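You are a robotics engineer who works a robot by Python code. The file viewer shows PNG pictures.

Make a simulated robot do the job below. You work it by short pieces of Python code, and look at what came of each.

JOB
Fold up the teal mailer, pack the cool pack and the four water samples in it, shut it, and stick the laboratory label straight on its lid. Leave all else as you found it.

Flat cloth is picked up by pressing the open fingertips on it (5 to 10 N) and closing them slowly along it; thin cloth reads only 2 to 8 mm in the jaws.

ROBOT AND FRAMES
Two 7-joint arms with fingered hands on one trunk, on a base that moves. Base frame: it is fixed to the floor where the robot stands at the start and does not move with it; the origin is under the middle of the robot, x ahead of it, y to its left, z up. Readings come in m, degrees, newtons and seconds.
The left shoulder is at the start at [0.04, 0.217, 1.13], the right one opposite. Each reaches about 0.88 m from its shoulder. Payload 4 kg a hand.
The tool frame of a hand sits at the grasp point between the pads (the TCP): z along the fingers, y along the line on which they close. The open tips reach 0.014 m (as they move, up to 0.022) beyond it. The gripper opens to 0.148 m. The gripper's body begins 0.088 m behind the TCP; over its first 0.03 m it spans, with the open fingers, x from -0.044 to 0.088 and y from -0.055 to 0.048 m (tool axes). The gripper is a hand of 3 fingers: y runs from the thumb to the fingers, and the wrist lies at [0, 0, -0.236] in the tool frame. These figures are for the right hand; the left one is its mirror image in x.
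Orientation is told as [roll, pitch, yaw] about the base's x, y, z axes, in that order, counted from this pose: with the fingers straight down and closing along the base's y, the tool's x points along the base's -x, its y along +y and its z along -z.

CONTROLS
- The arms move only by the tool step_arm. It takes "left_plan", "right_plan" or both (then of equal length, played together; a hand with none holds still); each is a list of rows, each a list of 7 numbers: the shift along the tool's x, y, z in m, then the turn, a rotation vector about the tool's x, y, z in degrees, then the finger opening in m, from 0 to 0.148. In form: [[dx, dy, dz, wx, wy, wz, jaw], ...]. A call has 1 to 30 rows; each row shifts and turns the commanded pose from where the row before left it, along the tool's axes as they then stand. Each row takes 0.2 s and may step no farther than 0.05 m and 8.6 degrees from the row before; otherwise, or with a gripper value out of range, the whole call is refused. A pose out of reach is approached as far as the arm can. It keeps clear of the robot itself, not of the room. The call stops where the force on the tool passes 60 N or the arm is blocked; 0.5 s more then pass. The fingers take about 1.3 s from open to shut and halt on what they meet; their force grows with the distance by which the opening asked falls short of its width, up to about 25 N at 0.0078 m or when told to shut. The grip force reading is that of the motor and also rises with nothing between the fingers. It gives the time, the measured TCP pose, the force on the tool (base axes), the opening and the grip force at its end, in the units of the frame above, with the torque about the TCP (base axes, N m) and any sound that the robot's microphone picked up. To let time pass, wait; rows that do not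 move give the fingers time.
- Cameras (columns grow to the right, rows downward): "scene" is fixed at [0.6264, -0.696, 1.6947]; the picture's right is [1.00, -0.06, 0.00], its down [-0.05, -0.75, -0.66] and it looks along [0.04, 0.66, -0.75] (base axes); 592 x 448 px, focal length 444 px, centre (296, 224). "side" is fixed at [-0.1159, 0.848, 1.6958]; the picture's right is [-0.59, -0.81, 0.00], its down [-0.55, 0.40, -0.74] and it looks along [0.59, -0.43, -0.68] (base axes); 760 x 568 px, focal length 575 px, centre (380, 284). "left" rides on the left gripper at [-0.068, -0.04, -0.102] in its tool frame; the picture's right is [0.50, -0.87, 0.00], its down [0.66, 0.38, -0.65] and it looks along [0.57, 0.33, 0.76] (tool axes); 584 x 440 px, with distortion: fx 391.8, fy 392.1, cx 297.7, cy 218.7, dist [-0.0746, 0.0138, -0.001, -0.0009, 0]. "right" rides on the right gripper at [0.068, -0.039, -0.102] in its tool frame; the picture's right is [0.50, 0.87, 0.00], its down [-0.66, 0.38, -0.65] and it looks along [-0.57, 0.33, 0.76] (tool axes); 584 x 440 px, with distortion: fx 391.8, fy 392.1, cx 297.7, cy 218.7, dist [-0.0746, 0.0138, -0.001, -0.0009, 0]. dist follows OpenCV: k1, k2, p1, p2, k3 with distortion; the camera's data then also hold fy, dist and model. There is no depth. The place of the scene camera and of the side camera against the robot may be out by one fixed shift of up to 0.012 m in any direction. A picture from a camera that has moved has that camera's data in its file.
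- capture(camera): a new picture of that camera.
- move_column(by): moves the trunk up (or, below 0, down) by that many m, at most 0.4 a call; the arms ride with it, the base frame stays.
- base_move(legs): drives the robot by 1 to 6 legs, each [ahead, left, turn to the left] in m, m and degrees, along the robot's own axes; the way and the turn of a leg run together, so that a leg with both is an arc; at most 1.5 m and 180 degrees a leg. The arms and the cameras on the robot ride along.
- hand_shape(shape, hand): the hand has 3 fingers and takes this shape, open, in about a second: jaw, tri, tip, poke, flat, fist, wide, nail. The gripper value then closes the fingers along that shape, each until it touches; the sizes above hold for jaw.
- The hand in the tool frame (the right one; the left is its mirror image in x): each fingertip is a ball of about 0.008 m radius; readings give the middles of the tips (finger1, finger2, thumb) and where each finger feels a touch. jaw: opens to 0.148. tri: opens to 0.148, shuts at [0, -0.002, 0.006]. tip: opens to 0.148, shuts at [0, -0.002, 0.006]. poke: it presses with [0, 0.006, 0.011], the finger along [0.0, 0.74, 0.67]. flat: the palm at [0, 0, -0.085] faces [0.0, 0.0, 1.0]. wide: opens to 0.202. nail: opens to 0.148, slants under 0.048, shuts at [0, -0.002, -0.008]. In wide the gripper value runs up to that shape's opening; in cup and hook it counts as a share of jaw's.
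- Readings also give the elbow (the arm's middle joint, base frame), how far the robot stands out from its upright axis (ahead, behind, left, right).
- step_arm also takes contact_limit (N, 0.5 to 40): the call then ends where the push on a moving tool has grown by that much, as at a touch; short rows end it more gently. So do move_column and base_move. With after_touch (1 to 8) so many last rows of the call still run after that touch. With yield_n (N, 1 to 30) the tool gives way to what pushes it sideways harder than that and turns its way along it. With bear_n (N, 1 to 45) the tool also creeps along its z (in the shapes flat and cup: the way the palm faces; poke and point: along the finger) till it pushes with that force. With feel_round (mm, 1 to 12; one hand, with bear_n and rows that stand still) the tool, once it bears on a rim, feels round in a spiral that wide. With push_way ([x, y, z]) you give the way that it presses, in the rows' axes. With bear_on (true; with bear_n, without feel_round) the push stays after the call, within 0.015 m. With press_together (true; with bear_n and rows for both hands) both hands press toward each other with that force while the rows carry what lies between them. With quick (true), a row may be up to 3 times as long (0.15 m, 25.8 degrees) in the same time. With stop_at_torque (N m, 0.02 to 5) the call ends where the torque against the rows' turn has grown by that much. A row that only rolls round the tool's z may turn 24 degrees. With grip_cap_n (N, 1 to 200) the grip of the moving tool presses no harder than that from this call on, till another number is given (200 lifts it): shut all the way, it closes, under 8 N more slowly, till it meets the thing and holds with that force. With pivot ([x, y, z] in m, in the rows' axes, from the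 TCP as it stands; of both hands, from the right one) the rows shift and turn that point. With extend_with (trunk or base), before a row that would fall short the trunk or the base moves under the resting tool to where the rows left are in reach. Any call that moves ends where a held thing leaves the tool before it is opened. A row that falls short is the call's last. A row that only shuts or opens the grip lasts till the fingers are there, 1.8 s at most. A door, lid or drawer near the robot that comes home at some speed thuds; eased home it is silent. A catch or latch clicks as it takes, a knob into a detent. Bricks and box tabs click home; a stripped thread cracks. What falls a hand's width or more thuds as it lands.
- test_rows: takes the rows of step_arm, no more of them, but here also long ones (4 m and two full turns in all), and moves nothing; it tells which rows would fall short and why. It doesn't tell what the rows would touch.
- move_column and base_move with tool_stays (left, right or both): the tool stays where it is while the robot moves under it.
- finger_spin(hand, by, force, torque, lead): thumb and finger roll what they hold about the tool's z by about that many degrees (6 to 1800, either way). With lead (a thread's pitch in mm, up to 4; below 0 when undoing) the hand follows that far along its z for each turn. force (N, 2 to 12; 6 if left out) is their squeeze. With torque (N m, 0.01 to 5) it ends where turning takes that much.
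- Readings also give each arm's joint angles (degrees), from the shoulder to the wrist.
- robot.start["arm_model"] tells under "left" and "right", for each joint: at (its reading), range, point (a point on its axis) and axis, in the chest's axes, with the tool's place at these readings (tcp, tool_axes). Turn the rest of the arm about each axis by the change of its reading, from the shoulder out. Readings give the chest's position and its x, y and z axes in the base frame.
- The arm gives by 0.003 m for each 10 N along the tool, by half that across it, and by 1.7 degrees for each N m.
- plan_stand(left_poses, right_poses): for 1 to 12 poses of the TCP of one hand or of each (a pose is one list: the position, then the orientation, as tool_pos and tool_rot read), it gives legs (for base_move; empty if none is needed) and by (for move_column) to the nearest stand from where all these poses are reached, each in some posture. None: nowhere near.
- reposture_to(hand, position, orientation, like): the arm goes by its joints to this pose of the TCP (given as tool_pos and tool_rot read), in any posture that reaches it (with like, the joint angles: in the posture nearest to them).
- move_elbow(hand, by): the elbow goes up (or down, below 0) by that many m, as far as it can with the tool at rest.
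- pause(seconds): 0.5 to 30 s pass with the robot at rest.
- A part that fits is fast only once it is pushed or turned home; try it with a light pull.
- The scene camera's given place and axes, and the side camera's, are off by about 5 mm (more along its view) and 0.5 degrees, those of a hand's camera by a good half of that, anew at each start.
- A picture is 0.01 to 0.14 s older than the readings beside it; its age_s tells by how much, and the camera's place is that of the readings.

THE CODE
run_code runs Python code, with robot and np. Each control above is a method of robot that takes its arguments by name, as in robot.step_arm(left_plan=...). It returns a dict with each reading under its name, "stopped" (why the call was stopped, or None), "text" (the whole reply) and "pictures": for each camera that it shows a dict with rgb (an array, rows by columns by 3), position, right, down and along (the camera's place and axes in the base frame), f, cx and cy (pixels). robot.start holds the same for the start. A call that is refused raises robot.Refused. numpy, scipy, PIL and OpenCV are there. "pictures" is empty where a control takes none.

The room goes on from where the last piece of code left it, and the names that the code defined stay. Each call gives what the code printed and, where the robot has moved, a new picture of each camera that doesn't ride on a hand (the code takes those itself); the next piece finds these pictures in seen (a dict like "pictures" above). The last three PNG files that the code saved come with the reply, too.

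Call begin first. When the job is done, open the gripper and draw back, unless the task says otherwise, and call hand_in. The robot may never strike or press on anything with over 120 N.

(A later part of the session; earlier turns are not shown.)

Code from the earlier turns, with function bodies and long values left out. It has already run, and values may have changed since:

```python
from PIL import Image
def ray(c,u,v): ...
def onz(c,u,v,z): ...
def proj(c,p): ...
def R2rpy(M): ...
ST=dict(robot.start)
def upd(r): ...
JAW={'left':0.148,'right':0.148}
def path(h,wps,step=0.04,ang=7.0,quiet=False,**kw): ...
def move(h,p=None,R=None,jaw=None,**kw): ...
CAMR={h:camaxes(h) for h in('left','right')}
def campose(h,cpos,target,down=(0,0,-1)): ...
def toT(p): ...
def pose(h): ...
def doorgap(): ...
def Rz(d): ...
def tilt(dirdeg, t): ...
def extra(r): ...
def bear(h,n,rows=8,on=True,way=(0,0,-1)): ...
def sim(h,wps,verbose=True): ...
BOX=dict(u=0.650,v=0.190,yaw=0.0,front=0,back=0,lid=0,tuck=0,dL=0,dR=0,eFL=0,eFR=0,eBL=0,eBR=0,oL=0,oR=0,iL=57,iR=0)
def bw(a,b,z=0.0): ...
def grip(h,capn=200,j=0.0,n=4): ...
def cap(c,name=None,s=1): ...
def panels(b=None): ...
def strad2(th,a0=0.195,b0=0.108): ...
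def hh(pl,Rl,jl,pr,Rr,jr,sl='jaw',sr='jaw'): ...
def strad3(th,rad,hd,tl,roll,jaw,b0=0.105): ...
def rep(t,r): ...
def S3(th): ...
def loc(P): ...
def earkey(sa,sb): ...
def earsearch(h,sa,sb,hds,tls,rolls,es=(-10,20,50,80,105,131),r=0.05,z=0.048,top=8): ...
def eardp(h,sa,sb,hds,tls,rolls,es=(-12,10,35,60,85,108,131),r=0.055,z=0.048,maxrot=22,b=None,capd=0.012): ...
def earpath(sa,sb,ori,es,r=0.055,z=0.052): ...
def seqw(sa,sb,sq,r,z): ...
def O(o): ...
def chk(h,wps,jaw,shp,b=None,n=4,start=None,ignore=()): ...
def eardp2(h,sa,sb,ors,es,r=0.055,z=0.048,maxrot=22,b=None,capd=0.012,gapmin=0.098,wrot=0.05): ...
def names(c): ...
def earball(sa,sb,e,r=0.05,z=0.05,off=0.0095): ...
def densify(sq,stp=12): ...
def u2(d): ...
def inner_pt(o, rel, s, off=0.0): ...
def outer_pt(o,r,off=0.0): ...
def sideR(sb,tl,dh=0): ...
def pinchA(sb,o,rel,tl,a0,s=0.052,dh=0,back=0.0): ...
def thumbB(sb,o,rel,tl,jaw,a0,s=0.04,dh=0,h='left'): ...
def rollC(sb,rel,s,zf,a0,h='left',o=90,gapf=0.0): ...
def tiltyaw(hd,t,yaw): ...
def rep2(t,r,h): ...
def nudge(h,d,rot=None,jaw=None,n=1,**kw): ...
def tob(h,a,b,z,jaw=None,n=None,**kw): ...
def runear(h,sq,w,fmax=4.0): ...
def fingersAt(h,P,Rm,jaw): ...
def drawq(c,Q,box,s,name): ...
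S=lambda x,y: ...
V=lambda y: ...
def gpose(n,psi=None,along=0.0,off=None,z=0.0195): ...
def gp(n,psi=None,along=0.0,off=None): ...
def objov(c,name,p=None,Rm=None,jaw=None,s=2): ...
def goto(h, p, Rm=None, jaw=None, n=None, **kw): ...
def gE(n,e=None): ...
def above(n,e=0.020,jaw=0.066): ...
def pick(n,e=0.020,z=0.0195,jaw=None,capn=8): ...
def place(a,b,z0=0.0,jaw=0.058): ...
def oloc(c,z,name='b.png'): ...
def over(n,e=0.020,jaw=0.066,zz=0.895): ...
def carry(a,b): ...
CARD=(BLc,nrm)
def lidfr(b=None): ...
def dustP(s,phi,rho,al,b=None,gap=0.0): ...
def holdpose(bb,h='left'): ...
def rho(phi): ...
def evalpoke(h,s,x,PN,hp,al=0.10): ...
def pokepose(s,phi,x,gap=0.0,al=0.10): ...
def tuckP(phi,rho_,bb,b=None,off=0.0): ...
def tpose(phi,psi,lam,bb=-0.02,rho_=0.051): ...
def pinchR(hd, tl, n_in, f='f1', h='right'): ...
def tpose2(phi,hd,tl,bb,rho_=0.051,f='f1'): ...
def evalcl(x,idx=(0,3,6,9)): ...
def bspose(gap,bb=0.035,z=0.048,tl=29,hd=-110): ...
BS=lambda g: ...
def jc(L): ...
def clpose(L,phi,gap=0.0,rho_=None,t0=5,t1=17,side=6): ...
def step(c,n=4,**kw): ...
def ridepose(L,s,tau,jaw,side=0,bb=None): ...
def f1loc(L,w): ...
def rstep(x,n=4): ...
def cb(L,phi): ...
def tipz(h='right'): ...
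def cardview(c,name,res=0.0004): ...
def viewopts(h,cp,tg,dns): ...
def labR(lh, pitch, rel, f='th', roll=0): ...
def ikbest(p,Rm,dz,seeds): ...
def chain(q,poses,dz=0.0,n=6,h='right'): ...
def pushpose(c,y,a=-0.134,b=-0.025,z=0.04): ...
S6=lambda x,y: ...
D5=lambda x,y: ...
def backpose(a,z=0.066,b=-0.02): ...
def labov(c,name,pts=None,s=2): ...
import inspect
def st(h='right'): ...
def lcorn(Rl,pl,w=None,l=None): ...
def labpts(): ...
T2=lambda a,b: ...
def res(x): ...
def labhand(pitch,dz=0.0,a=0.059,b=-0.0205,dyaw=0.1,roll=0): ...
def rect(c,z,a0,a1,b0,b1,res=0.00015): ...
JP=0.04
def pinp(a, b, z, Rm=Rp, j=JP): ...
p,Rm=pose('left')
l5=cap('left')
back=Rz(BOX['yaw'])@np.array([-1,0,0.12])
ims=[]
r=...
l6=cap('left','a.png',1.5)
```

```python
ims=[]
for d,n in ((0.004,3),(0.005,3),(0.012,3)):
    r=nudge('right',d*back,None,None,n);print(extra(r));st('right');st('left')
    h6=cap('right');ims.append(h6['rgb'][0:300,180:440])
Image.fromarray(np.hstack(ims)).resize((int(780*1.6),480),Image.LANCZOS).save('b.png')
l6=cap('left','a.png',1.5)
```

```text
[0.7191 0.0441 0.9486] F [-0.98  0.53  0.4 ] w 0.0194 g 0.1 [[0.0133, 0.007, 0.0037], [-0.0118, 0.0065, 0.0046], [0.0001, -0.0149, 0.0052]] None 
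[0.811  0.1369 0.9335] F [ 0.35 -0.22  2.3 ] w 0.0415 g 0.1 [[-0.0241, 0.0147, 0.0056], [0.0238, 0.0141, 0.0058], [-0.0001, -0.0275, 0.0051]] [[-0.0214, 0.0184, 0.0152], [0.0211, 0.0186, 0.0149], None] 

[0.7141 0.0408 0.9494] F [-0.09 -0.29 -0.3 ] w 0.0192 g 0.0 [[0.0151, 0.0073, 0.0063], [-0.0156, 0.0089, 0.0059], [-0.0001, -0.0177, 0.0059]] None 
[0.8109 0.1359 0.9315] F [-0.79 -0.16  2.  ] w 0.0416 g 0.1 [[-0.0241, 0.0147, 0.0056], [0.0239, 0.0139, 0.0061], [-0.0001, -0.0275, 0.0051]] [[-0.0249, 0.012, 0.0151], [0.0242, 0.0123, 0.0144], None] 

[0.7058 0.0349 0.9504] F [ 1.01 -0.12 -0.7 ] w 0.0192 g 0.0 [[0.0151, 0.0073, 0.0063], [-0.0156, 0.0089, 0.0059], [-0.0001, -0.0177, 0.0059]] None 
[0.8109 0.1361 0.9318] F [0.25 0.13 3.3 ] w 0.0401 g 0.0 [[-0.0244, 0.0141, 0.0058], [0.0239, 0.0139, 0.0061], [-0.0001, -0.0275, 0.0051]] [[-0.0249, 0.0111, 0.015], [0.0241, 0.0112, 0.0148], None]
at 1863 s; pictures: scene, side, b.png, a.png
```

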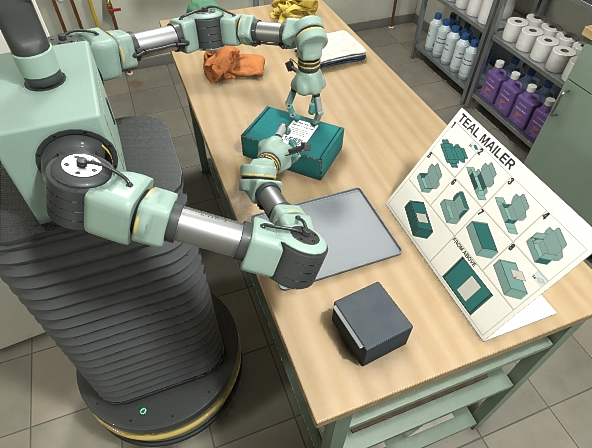

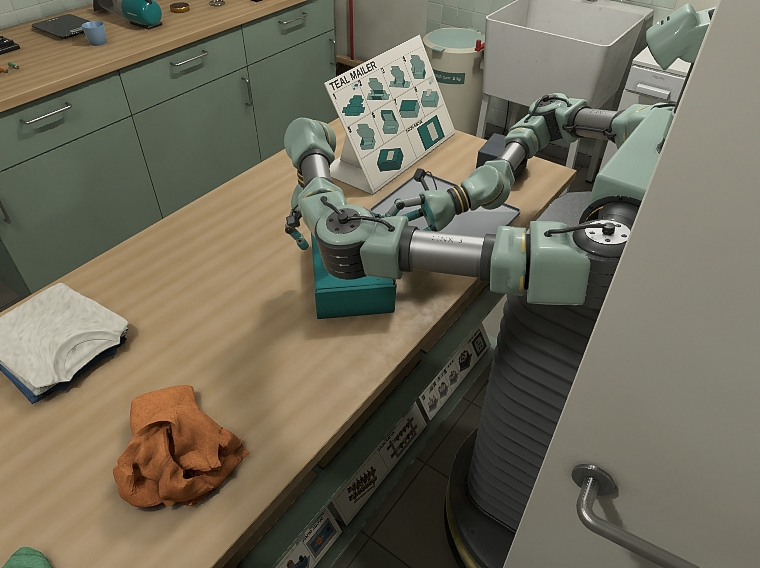

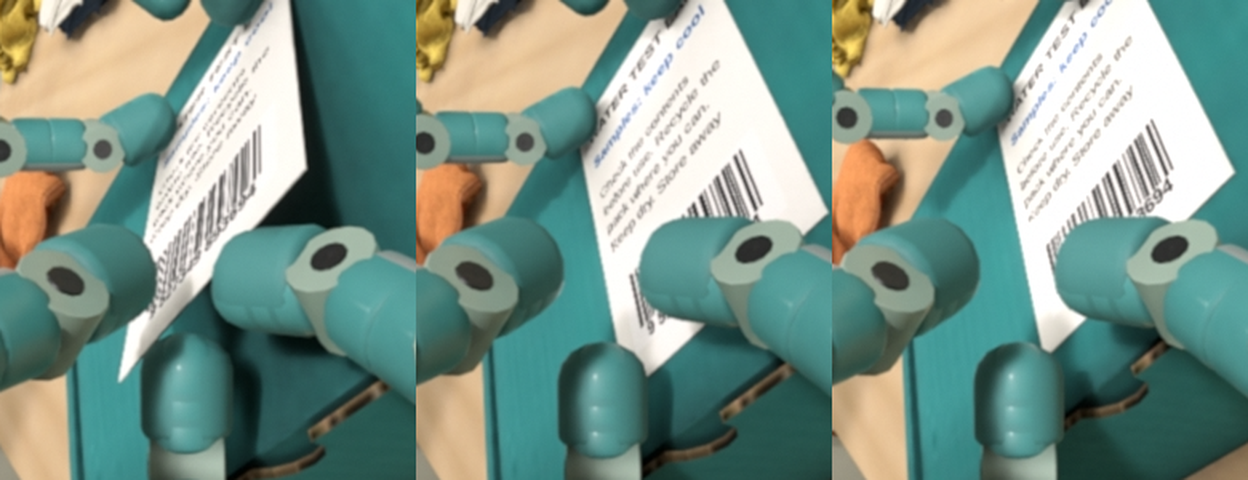

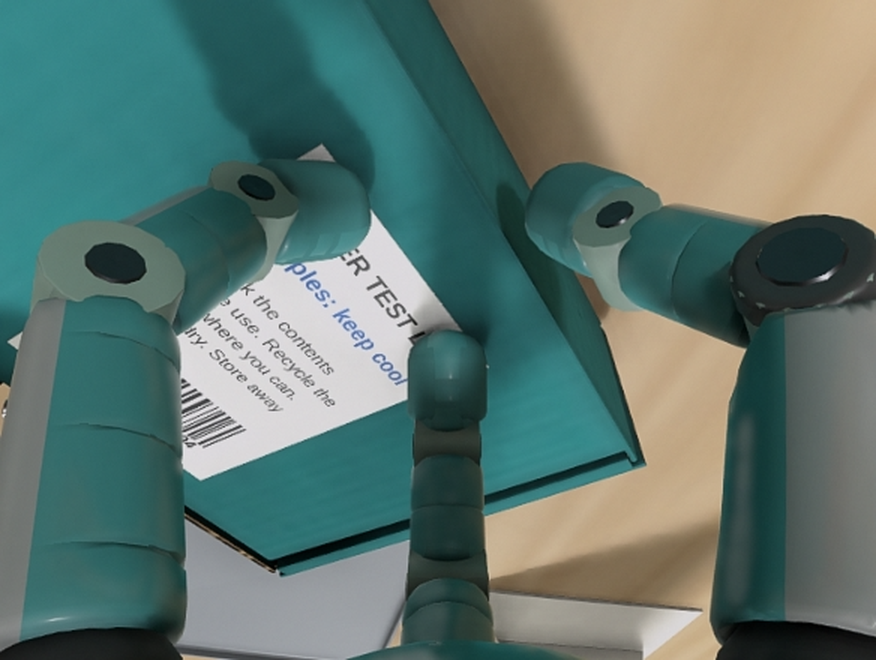

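```python
p,Rm=pose('right');r=move('right',p+Rz(BOX['yaw'])@np.array([-0.07,-0.02,0.05]),None,step=0.015)
r=nudge('left',[0,0,0.02],None,None,5);print(extra(r))
pv3=bw(0.02,0.05,0.20);Rv3=tilt(BOX['yaw']+20,22)@V(105)
w=[(pose('left')[0]+[0,0,0.06],None,JP),(pv3,Rv3,0.14)];sim('left',w);print(hh(pv3,Rv3,0.14,*pose('right'),0.02))
r=path('left',w,step=0.025,ang=4);print(doorgap())
l7=cap('left','a.png',2);oloc(l7,0.0695,'b.png')
```

```text
R p [ 0.6696 -0.0294  1.0003] r [-75.2  -1.9 143.3] F [-0.4  0.1 -0.6] w 0.0191 g 0.0 el [ 0.52 -0.49  1.11] q [  77   44 -102  135    3  -46  -81]

   q [  92   25  -80   67 -137  125   42] el [0.59 0.3  1.2 ] err 0.000
   q [ 104   29  -95  100 -143  132   35] el [0.57 0.33 1.26] err 0.000
  worst 0.000 doorgap 0.201 | every row is in reach
(0.089, 'f2.d', 'th.tip')
L p [0.7306 0.1539 1.0429] r [-15.3 -16.2 107.1] F [-0.1 -0.4 -0.3] w 0.1383 g 0.2 el [0.56 0.33 1.26] q [ 104   30  -96  101 -142  131   36]
0.2
at 1870 s; pictures: scene, side, a.png, b.png
```

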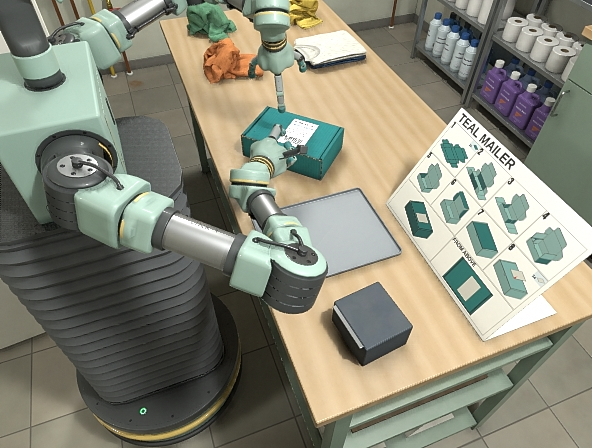

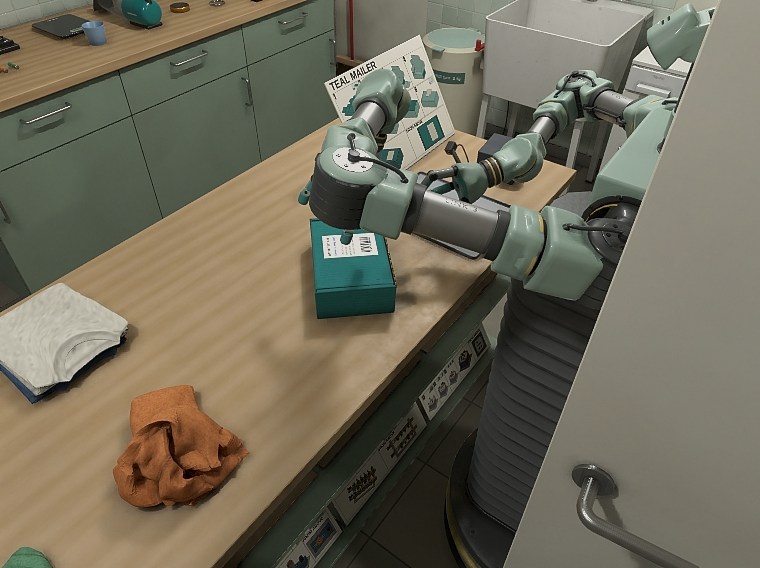

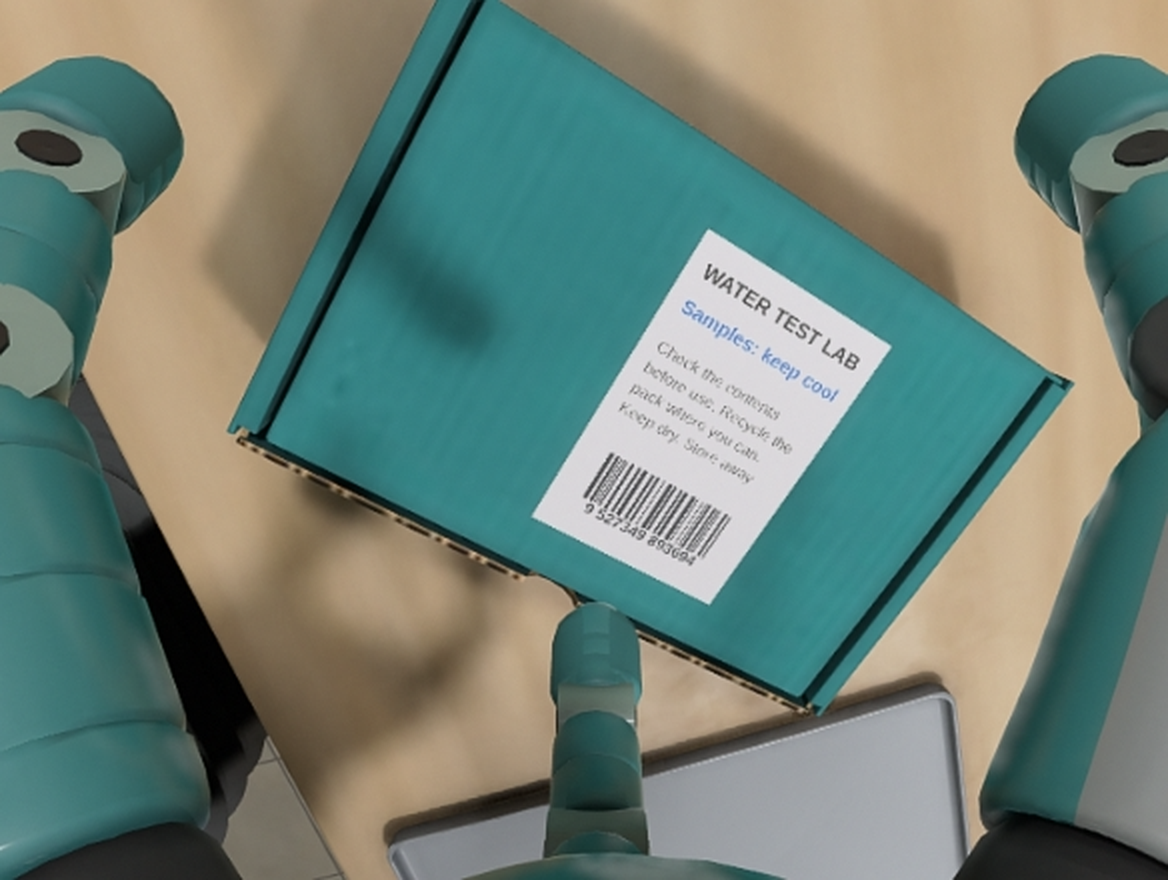

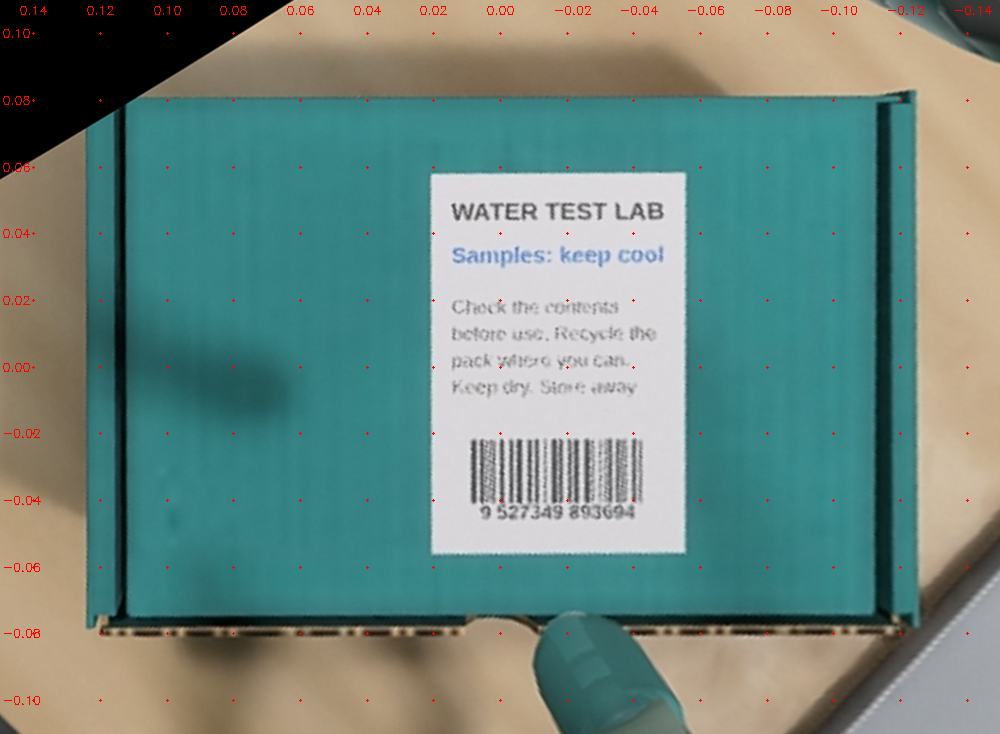

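```python
Rq=V(103)
r=path('left',[(bw(0.001,-0.0175,0.18),Rq,0.02)],step=0.025,ang=4)
r=grip('left',25,0.0,n=3)
r=move('left',bw(0.001,-0.0175,0.105),Rq,step=0.02);print(doorgap())
ZP=0.0881
def press(a,b,n=8,rows=9,hov=0.006):
    p,Rm=pose('left')
    r=goto('left',bw(a,b,ZP+hov),Rq,n=max(2,int(np.linalg.norm(bw(a,b,ZP+hov)-p)/0.012)+1))
    r=nudge('left',[0,0,-(hov-0.001)],None,None,2,contact_limit=2.0)
    r=bear('left',n,rows=rows,on=False)
    p,Rm=pose('left');print(loc(p),'F',toT(r['left_contact_force']).round(1),r.get('left_mean force'),[t is not None for t in (r.get('left_touch') or [])],extra(r)[:200])
    r=nudge('left',[0,0,hov+0.003],None,None,2);return r
r=press(0.001,-0.0175)
l8=cap('left','a.png',1.5);h8=cap('right','b.png',1.5)
```

```text
L p [0.7661 0.094  1.0229] r [  0.1  -0.1 103.4] F [-0.9 -0.9 -0.5] w 0.0439 g 0.0 el [0.59 0.3  1.22] q [  95   26  -84   82 -129  123   27]
  grip left 0.0 24.9 None 
L p [0.7638 0.0928 0.9491] r [  0.2  -0.2 102.7] F [0.3 0.2 0.4] w 0.0 g 25.8 el [0.58 0.31 1.17] q [  87   26  -84   84 -132  116   31]
0.203
[ 0.0014 -0.0196  0.0851] F [0.1 0.4 8.1] [-0.09, -0.02, 6.83] []
at 1880 s; pictures: scene, side, a.png, b.png
```

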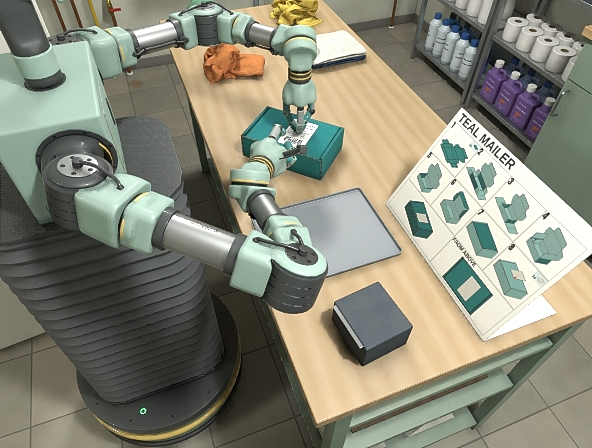

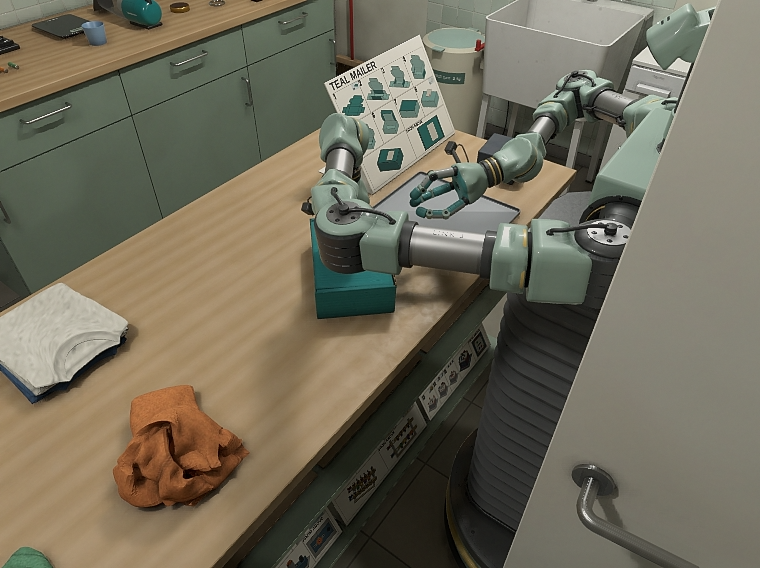

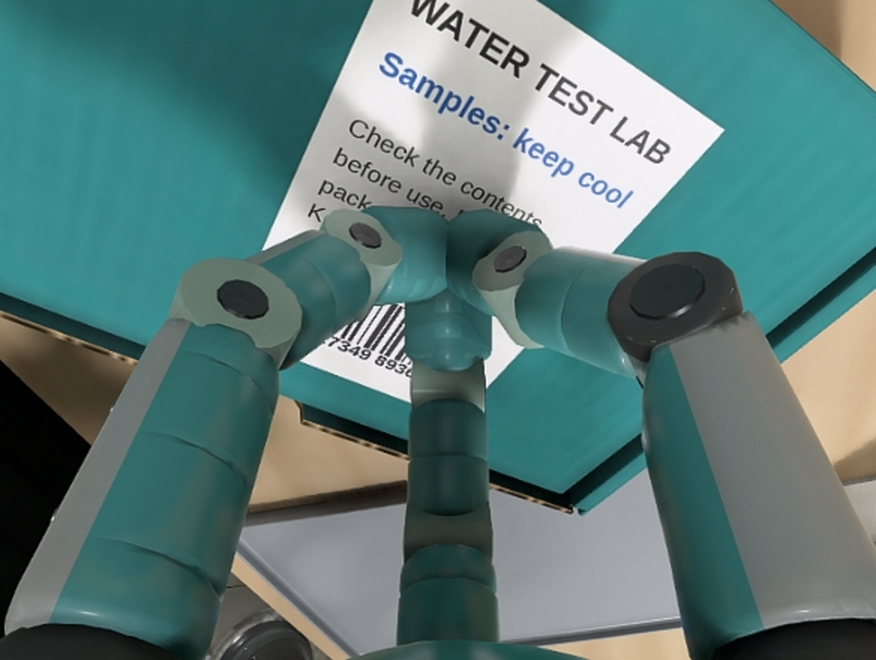

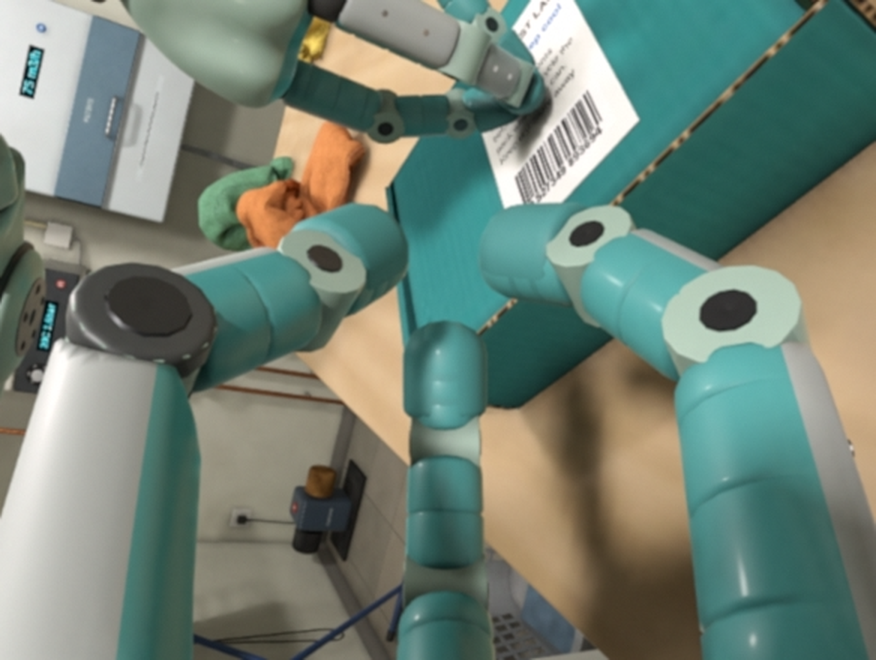

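```python
p,Rm=pose('right');w=[(p+np.array([0.0,-0.06,0.01]),None,None)];sim('right',w);r=path('right',w,step=0.02)
print(hh(bw(-0.047,-0.046,0.085),Rq,0.0,*pose('right'),0.02))
pts=[(0.025,-0.0175),(0.048,-0.0175),(0.048,0.011),(0.025,0.011),(0.001,0.011),(-0.023,0.011),(-0.046,0.011),(-0.046,-0.0175),(-0.023,-0.0175)]
for a,b in pts: r=press(a,b)
print(doorgap())
l8=cap('left','a.png',1.5)
```

```text
q [  80   55 -103  135    0  -33  -84] el [ 0.47 -0.54  1.13] err 0.000
  worst 0.000 doorgap 9.000 | every row is in reach
R p [ 0.6691 -0.0913  1.01  ] r [-75.2  -1.9 143.3] F [-0.3 -0.2  0.2] w 0.0191 g 0.1 el [ 0.47 -0.54  1.13] q [  80   55 -103  136    0  -34  -84]
(0.083, 'palm', 'th.tip')
[ 0.0256 -0.0171  0.0861] F [-1.5  1.   7.7] [-1.24, 0.8, 6.93] [] 
[ 0.0495 -0.0179  0.0868] F [0.2 0.4 7.2] [0.02, 0.44, 6.6] [] 
[0.049  0.0109 0.0866] F [-1.4  0.6  7.7] [-1.57, 0.38, 7.16] [] 
[0.026  0.0109 0.0863] F [-2.1  1.3  7.8] [-1.64, 0.1, 6.7] [] 
[0.0007 0.0106 0.0851] F [-1.3  1.1  7.5] [-1.03, 0.65, 6.71] [] 
[-0.0231  0.01    0.0841] F [-1.3  0.9  7.7] [-0.62, 0.57, 6.17] [] 
[-0.0458  0.0107  0.0838] F [-0.1  1.9  8.3] [-0.38, 0.67, 6.23] [] 
[-0.0444 -0.0164  0.0842] F [0.  1.7 6.5] [-0.7, 0.89, 6.47] [] 
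[-0.0218 -0.0186  0.0846] F [-2.3  1.7  8.2] [-1.79, 0.41, 6.29] [] 
0.203
at 1929 s; pictures: scene, side, a.png
```

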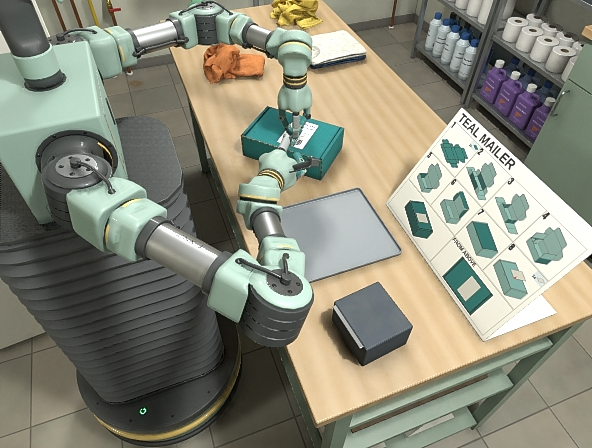

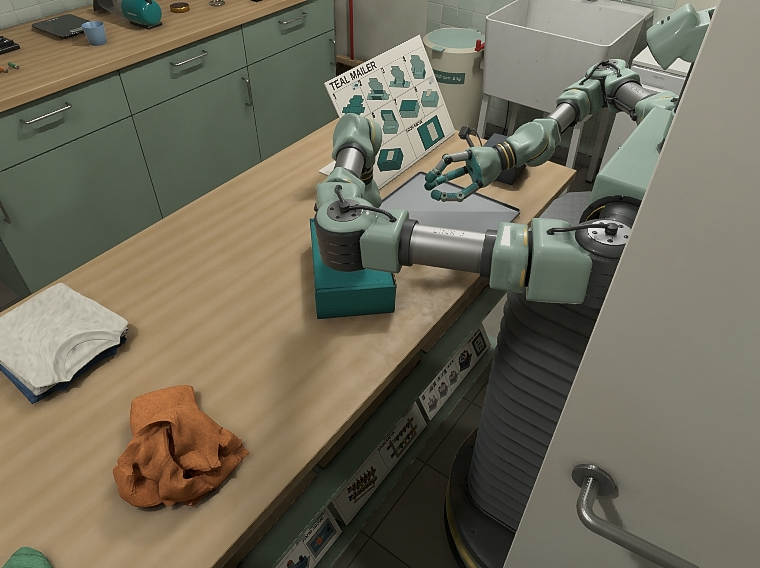

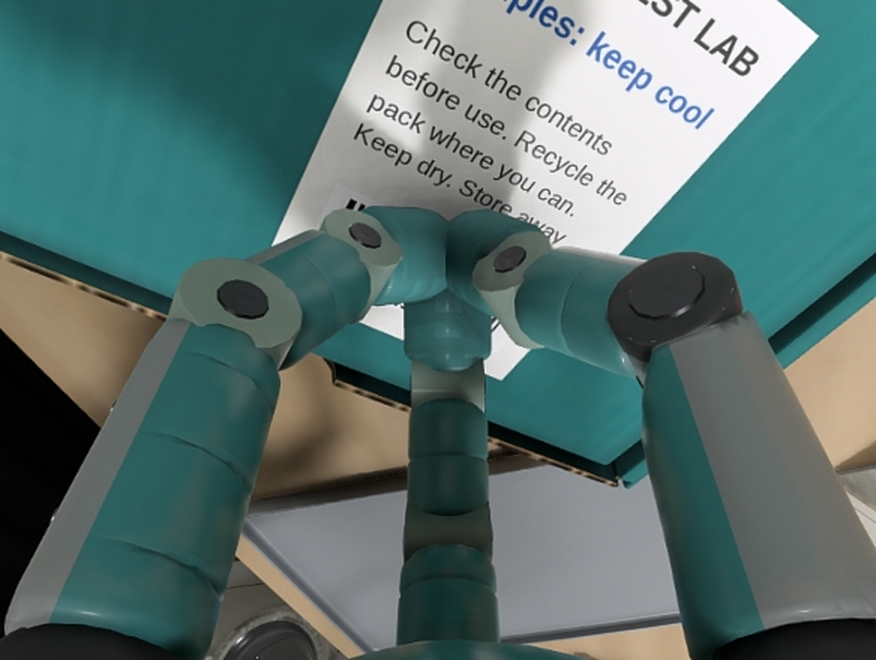

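```python
for a,b in [(-0.046,-0.046),(-0.023,-0.046),(0.001,-0.046),(0.025,-0.046),(0.048,-0.046)]: r=press(a,b)
w=[(pose('left')[0]+[0,0,0.06],None,0.02),(pv3,Rv3,0.14)]
r=path('left',w,step=0.025,ang=4);print(doorgap())
l9=cap('left','a.png',2);oloc(l9,0.0695,'b.png')
```

```text
[-0.0459 -0.0446  0.0842] F [0.6 0.1 7.9] [-0.48, 0.84, 6.26] [] 
[-0.0205 -0.0458  0.0854] F [-1.3  1.6  7.9] [-1.36, 0.27, 6.68] [] 
[ 0.0011 -0.0451  0.0863] F [-1.4  0.3  8.7] [-0.36, 0.01, 6.73] [] 
[ 0.0267 -0.0465  0.0862] F [-2.7  1.6  7. ] [-1.77, 0.53, 6.29] [] 
[ 0.048  -0.0471  0.0863] F [0.3 0.3 8.1] [-0.2, 0.46, 7.22] [] 
L p [0.7332 0.1569 1.043 ] r [-15.6 -16.2 107.3] F [ 0.1  0.4 -0.2] w 0.1379 g 0.1 el [0.56 0.33 1.28] q [ 107   30 -100  101 -136  126   40]
0.199
at 1957 s; pictures: scene, side, a.png, b.png
```

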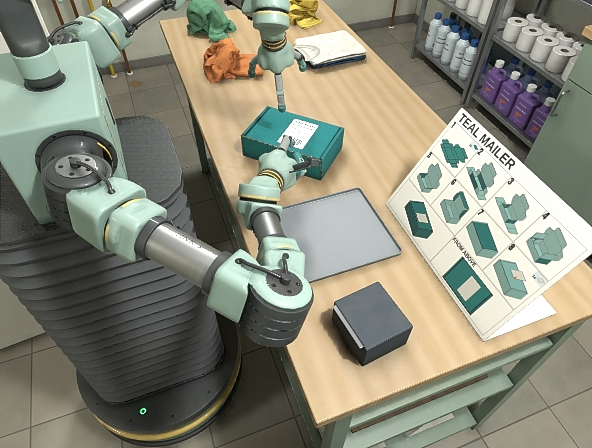

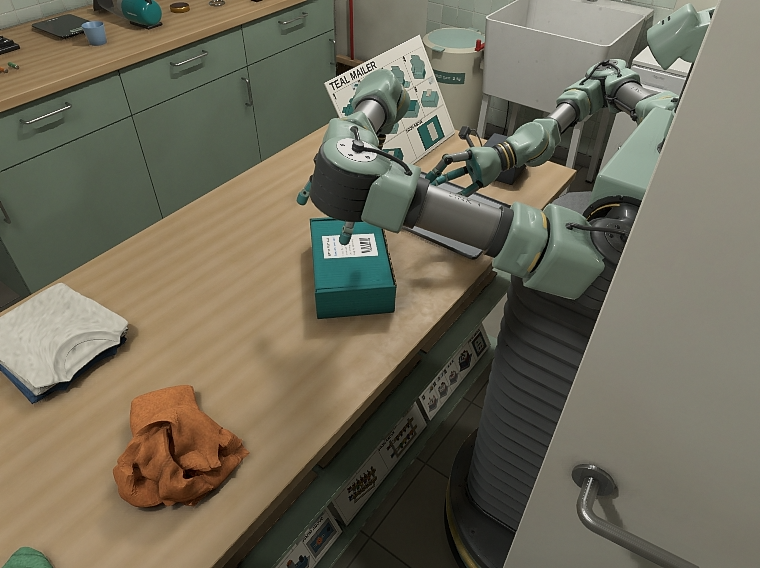

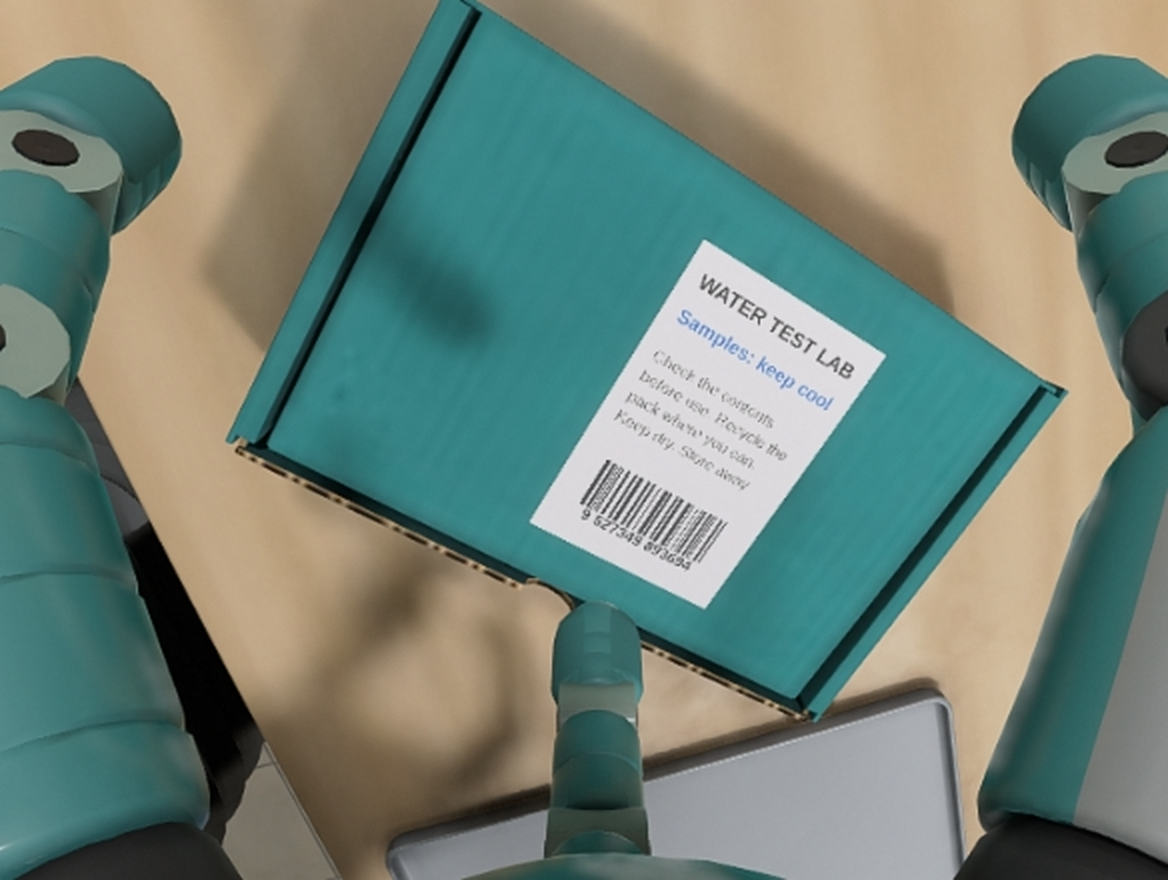

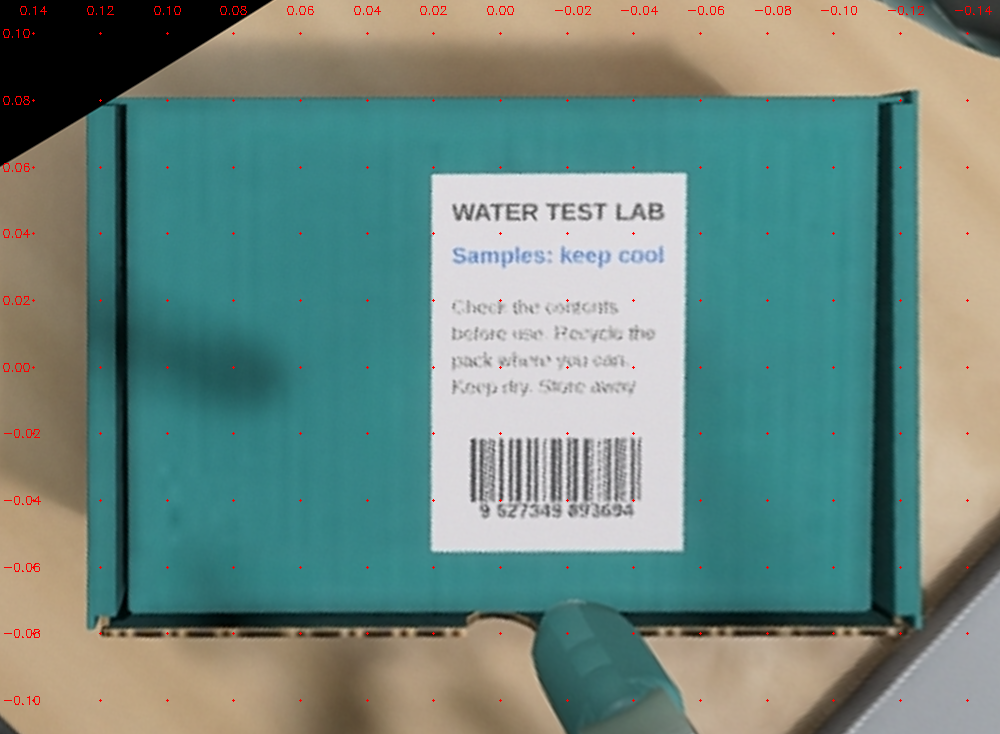

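```python
s=cap('scene');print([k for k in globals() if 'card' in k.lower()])
tg=onz(s,515,268,0.95);print(tg)
cp=np.array([0.70,-0.42,1.10])
p,Rm=pose('right')
for hd in (-5,5,15):
    Rc=Rz(hd-53.3-38)@Rm
    print(hd,R2rpy(Rc).round(),(Rc@CAMR['right'][:,2]).round(2))
viewopts('right',cp,tg+np.array([0,0,-0.04]),[(0,0,-1),(0,0.7,-0.7),(0,1,-0.2),(0,-0.7,-0.7)])
```

```text
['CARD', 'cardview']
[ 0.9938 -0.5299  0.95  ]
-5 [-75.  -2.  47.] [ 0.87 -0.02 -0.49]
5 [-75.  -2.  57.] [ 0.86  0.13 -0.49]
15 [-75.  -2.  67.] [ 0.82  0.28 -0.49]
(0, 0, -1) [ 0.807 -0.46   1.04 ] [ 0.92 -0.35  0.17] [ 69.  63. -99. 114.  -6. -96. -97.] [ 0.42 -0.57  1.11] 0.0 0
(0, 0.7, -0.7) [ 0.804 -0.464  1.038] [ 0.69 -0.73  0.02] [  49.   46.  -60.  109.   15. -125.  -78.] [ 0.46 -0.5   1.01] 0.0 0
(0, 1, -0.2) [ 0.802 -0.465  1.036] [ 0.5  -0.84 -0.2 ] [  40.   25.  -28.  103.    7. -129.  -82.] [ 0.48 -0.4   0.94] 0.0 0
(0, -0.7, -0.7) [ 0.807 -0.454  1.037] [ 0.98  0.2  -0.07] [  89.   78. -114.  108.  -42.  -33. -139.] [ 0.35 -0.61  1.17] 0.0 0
at 1957 s; pictures: none, as the robot has not moved
```

```python
print(type(CARD),CARD if not isinstance(CARD,dict) else {k:(v if np.size(v)<20 else np.shape(v)) for k,v in CARD.items()})
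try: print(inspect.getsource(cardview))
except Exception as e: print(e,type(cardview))
best=[]
for k,v in list(globals().items()):
    if isinstance(v,dict) and 'rgb' in v and 'dist' in v and 'position' in v:
        q=tg-np.array(v['position']);d=q@np.array(v['along'])
        if d>0.05:
            uv=proj(v,tg)[0]
            if 30<uv[0]<554 and 30<uv[1]<410 and np.linalg.norm(q)<d*1.5: best.append((round(float(np.linalg.norm(q)),2),k,uv.round()))
print(sorted(best,key=lambda t:t[0]))
```

```text
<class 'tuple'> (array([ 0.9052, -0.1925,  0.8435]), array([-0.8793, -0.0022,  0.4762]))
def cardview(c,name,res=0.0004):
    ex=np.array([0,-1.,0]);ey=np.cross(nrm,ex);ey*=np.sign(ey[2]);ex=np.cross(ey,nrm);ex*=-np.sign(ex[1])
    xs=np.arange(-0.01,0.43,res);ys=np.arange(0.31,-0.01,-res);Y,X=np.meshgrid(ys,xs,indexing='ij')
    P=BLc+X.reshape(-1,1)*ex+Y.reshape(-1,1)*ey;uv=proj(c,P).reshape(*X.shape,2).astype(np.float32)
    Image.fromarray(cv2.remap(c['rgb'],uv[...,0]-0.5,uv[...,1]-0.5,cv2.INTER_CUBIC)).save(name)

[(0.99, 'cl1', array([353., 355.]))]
at 1957 s; pictures: none, as the robot has not moved
```

```python
o,d=ray(s,512,272);n_=CARD[1];t=((CARD[0]-o)@n_)/(d@n_);tg=o+t*d;print(tg)
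cp=tg+0.27*n_+[0,0.03,0.0]
pc,Rc=campose('right',cp,tg+[0,0,-0.04],(0,-0.35,-0.9));print(pc,R2rpy(Rc),'dist to card',(pc-CARD[0])@n_)
p,Rm=pose('right')
w=[(np.array([0.68,-0.25,1.06]),Rz(-20)@Rm,0.1),(pc,Rc,0.13)];sim('right',w)
```

```text
[ 0.9708 -0.5415  0.9631]
[ 0.8417 -0.5219  1.0229] [-105.5519   80.6115   84.2499] dist to card 0.14201425160683478
   q [  88   78 -103  141   10  -35  -86] el [ 0.35 -0.61  1.17] err 0.000
   q [  78   74 -106   89  -71  -37  -83] el [ 0.37 -0.6   1.15] err 0.000
  worst 0.000 doorgap 9.000 | every row is in reach
at 1957 s; pictures: scene, side
```

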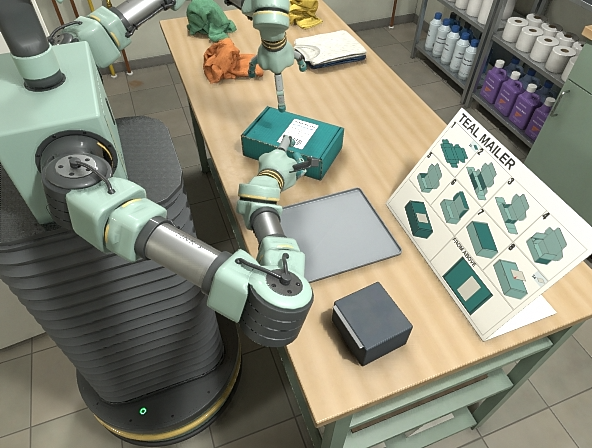

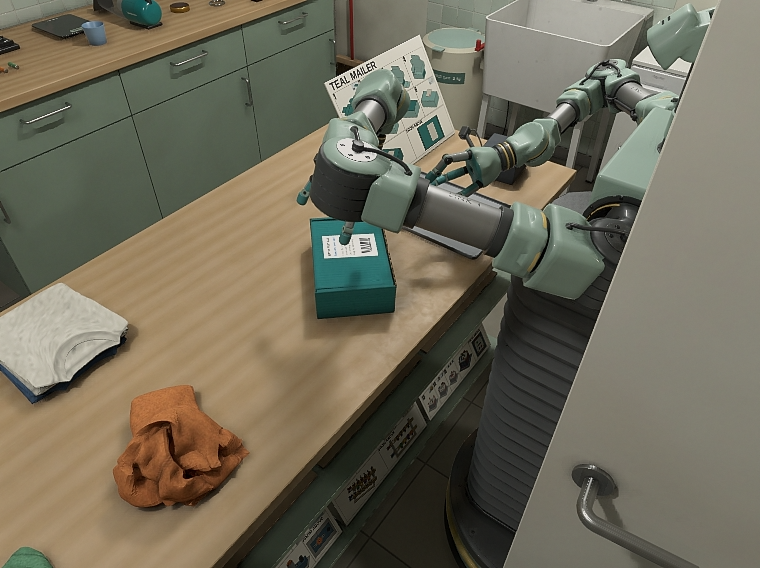

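```python
w=[(np.array([0.68,-0.25,1.06]),Rz(-20)@Rm,0.09),(pc+[-0.01,0,0.025],Rc,0.09)]
r=path('right',w,step=0.03,ang=5)
k1=cap('right','a.png',2)
try: cardview(k1,'b.png')
except Exception as e: print(e)
```

```text
R p [ 0.8315 -0.5227  1.0469] r [-105.5   80.9   84.7] F [0.8 0.1 0.3] w 0.09 g 0.0 el [ 0.34 -0.61  1.15] q [  77   78 -101   94  -70  -31  -88]
at 1962 s; pictures: scene, side, a.png, b.png
```

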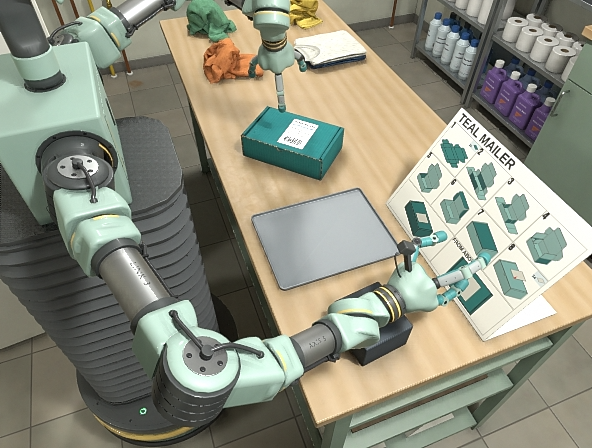

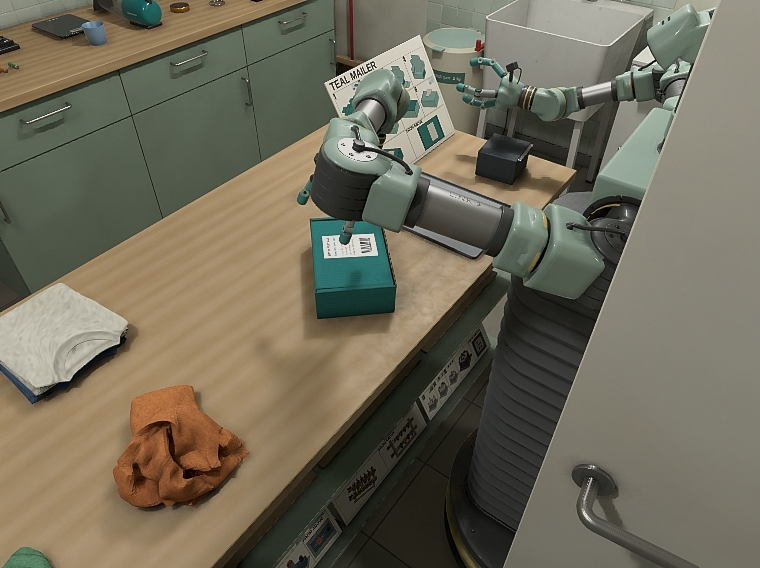

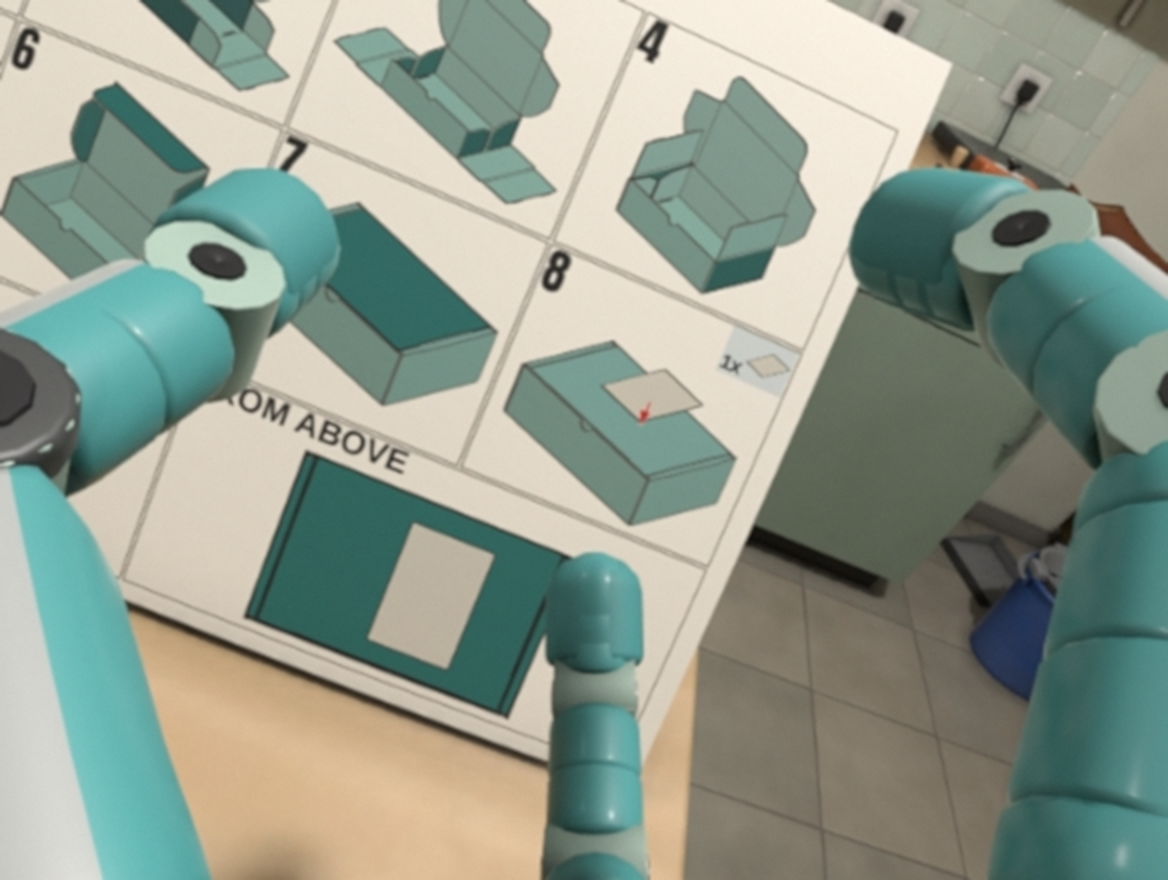

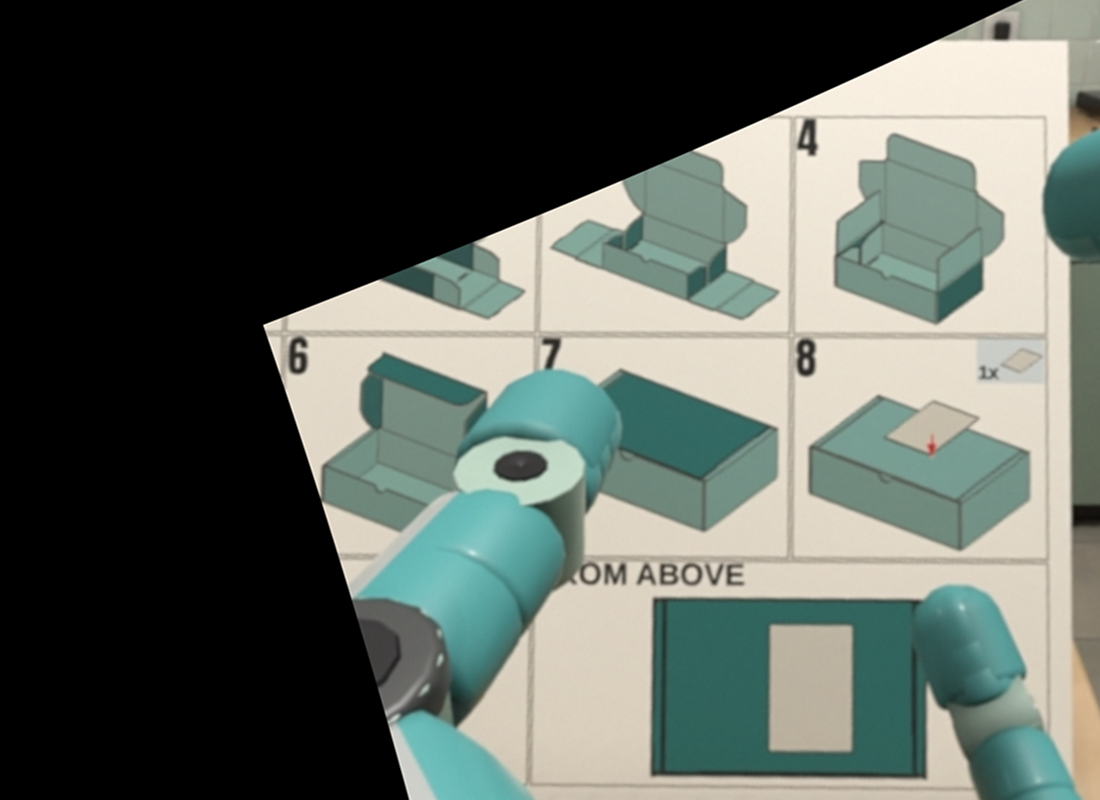

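```python
w=[(np.array([0.70,-0.42,1.07]),None,0.09)];sim('right',w);r=path('right',w,step=0.03)
r=path('left',[(bw(0.048,-0.0175,0.18),Rq,0.02)],step=0.025,ang=4)
r=grip('left',25,0.0,n=3)
r=move('left',bw(0.048,-0.0175,0.105),Rq,step=0.02)
def rub(a0,a1,b,n=5,step=0.004):
    p,Rm=pose('left');hov=0.006
    r=goto('left',bw(a0,b,ZP+hov),Rq,n=max(2,int(np.linalg.norm(bw(a0,b,ZP+hov)-p)/0.012)+1))
    r=nudge('left',[0,0,-(hov-0.001)],None,None,2,contact_limit=2.0)
    r=bear('left',n,rows=6,on=False);cA=cap('left')
    p,Rm=pose('left');k=int(np.ceil(abs(a1-a0)/step));d=Rm.T@(Rz(BOX['yaw'])@np.array([(a1-a0)/k,0,0]))
    r=upd(robot.step_arm(left_plan=[[*map(float,d),0,0,0,0.0]]*k,bear_n=n,push_way=[float(x) for x in Rm.T@np.array([0,0,-1.])]))
    p,Rm=pose('left');print(loc(p),'F(box)',(Rz(BOX['yaw']).T@toT(r['left_contact_force'])).round(1),r['stopped'],extra(r)[:200]);cB=cap('left')
    r=nudge('left',[0,0,0.012],None,None,3);return cA,cB
cA,cB=rub(0.048,0.034,-0.0175,n=4,step=0.002)
Image.fromarray(np.hstack([rect(cA,0.0705,-0.09,0.09,-0.125,0.06,0.0003),rect(cB,0.0705,-0.09,0.09,-0.125,0.06,0.0003)])).save('a.png')
```

```text
q [  76   90 -104  132  -36  -49 -124] el [ 0.27 -0.63  1.17] err 0.000
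  worst 0.000 doorgap 9.000 | every row is in reach
R p [ 0.7018 -0.4181  1.0721] r [-105.2   80.9   84.8] F [ 0.2  0.6 -0.3] w 0.09 g 0.0 el [ 0.27 -0.62  1.17] q [  74   90 -101  133  -35  -49 -124]
L p [0.7975 0.1242 1.0238] r [  0.2   0.1 103.1] F [ 0.1 -0.7 -0.1] w 0.043 g 0.1 el [0.58 0.3  1.23] q [  99   26  -91   72 -122  117   21]
  grip left 0.0001 24.9 None 
L p [0.8009 0.1232 0.9495] r [  0.2   0.  103.1] F [ 0.   0.  -0.2] w 0.0001 g 24.8 el [0.59 0.31 1.18] q [  90   26  -89   73 -126  111   24]
[ 0.0357 -0.0172  0.0864] F(box) [1.2 0.5 3.8] None
at 1976 s; pictures: scene, side, a.png
```

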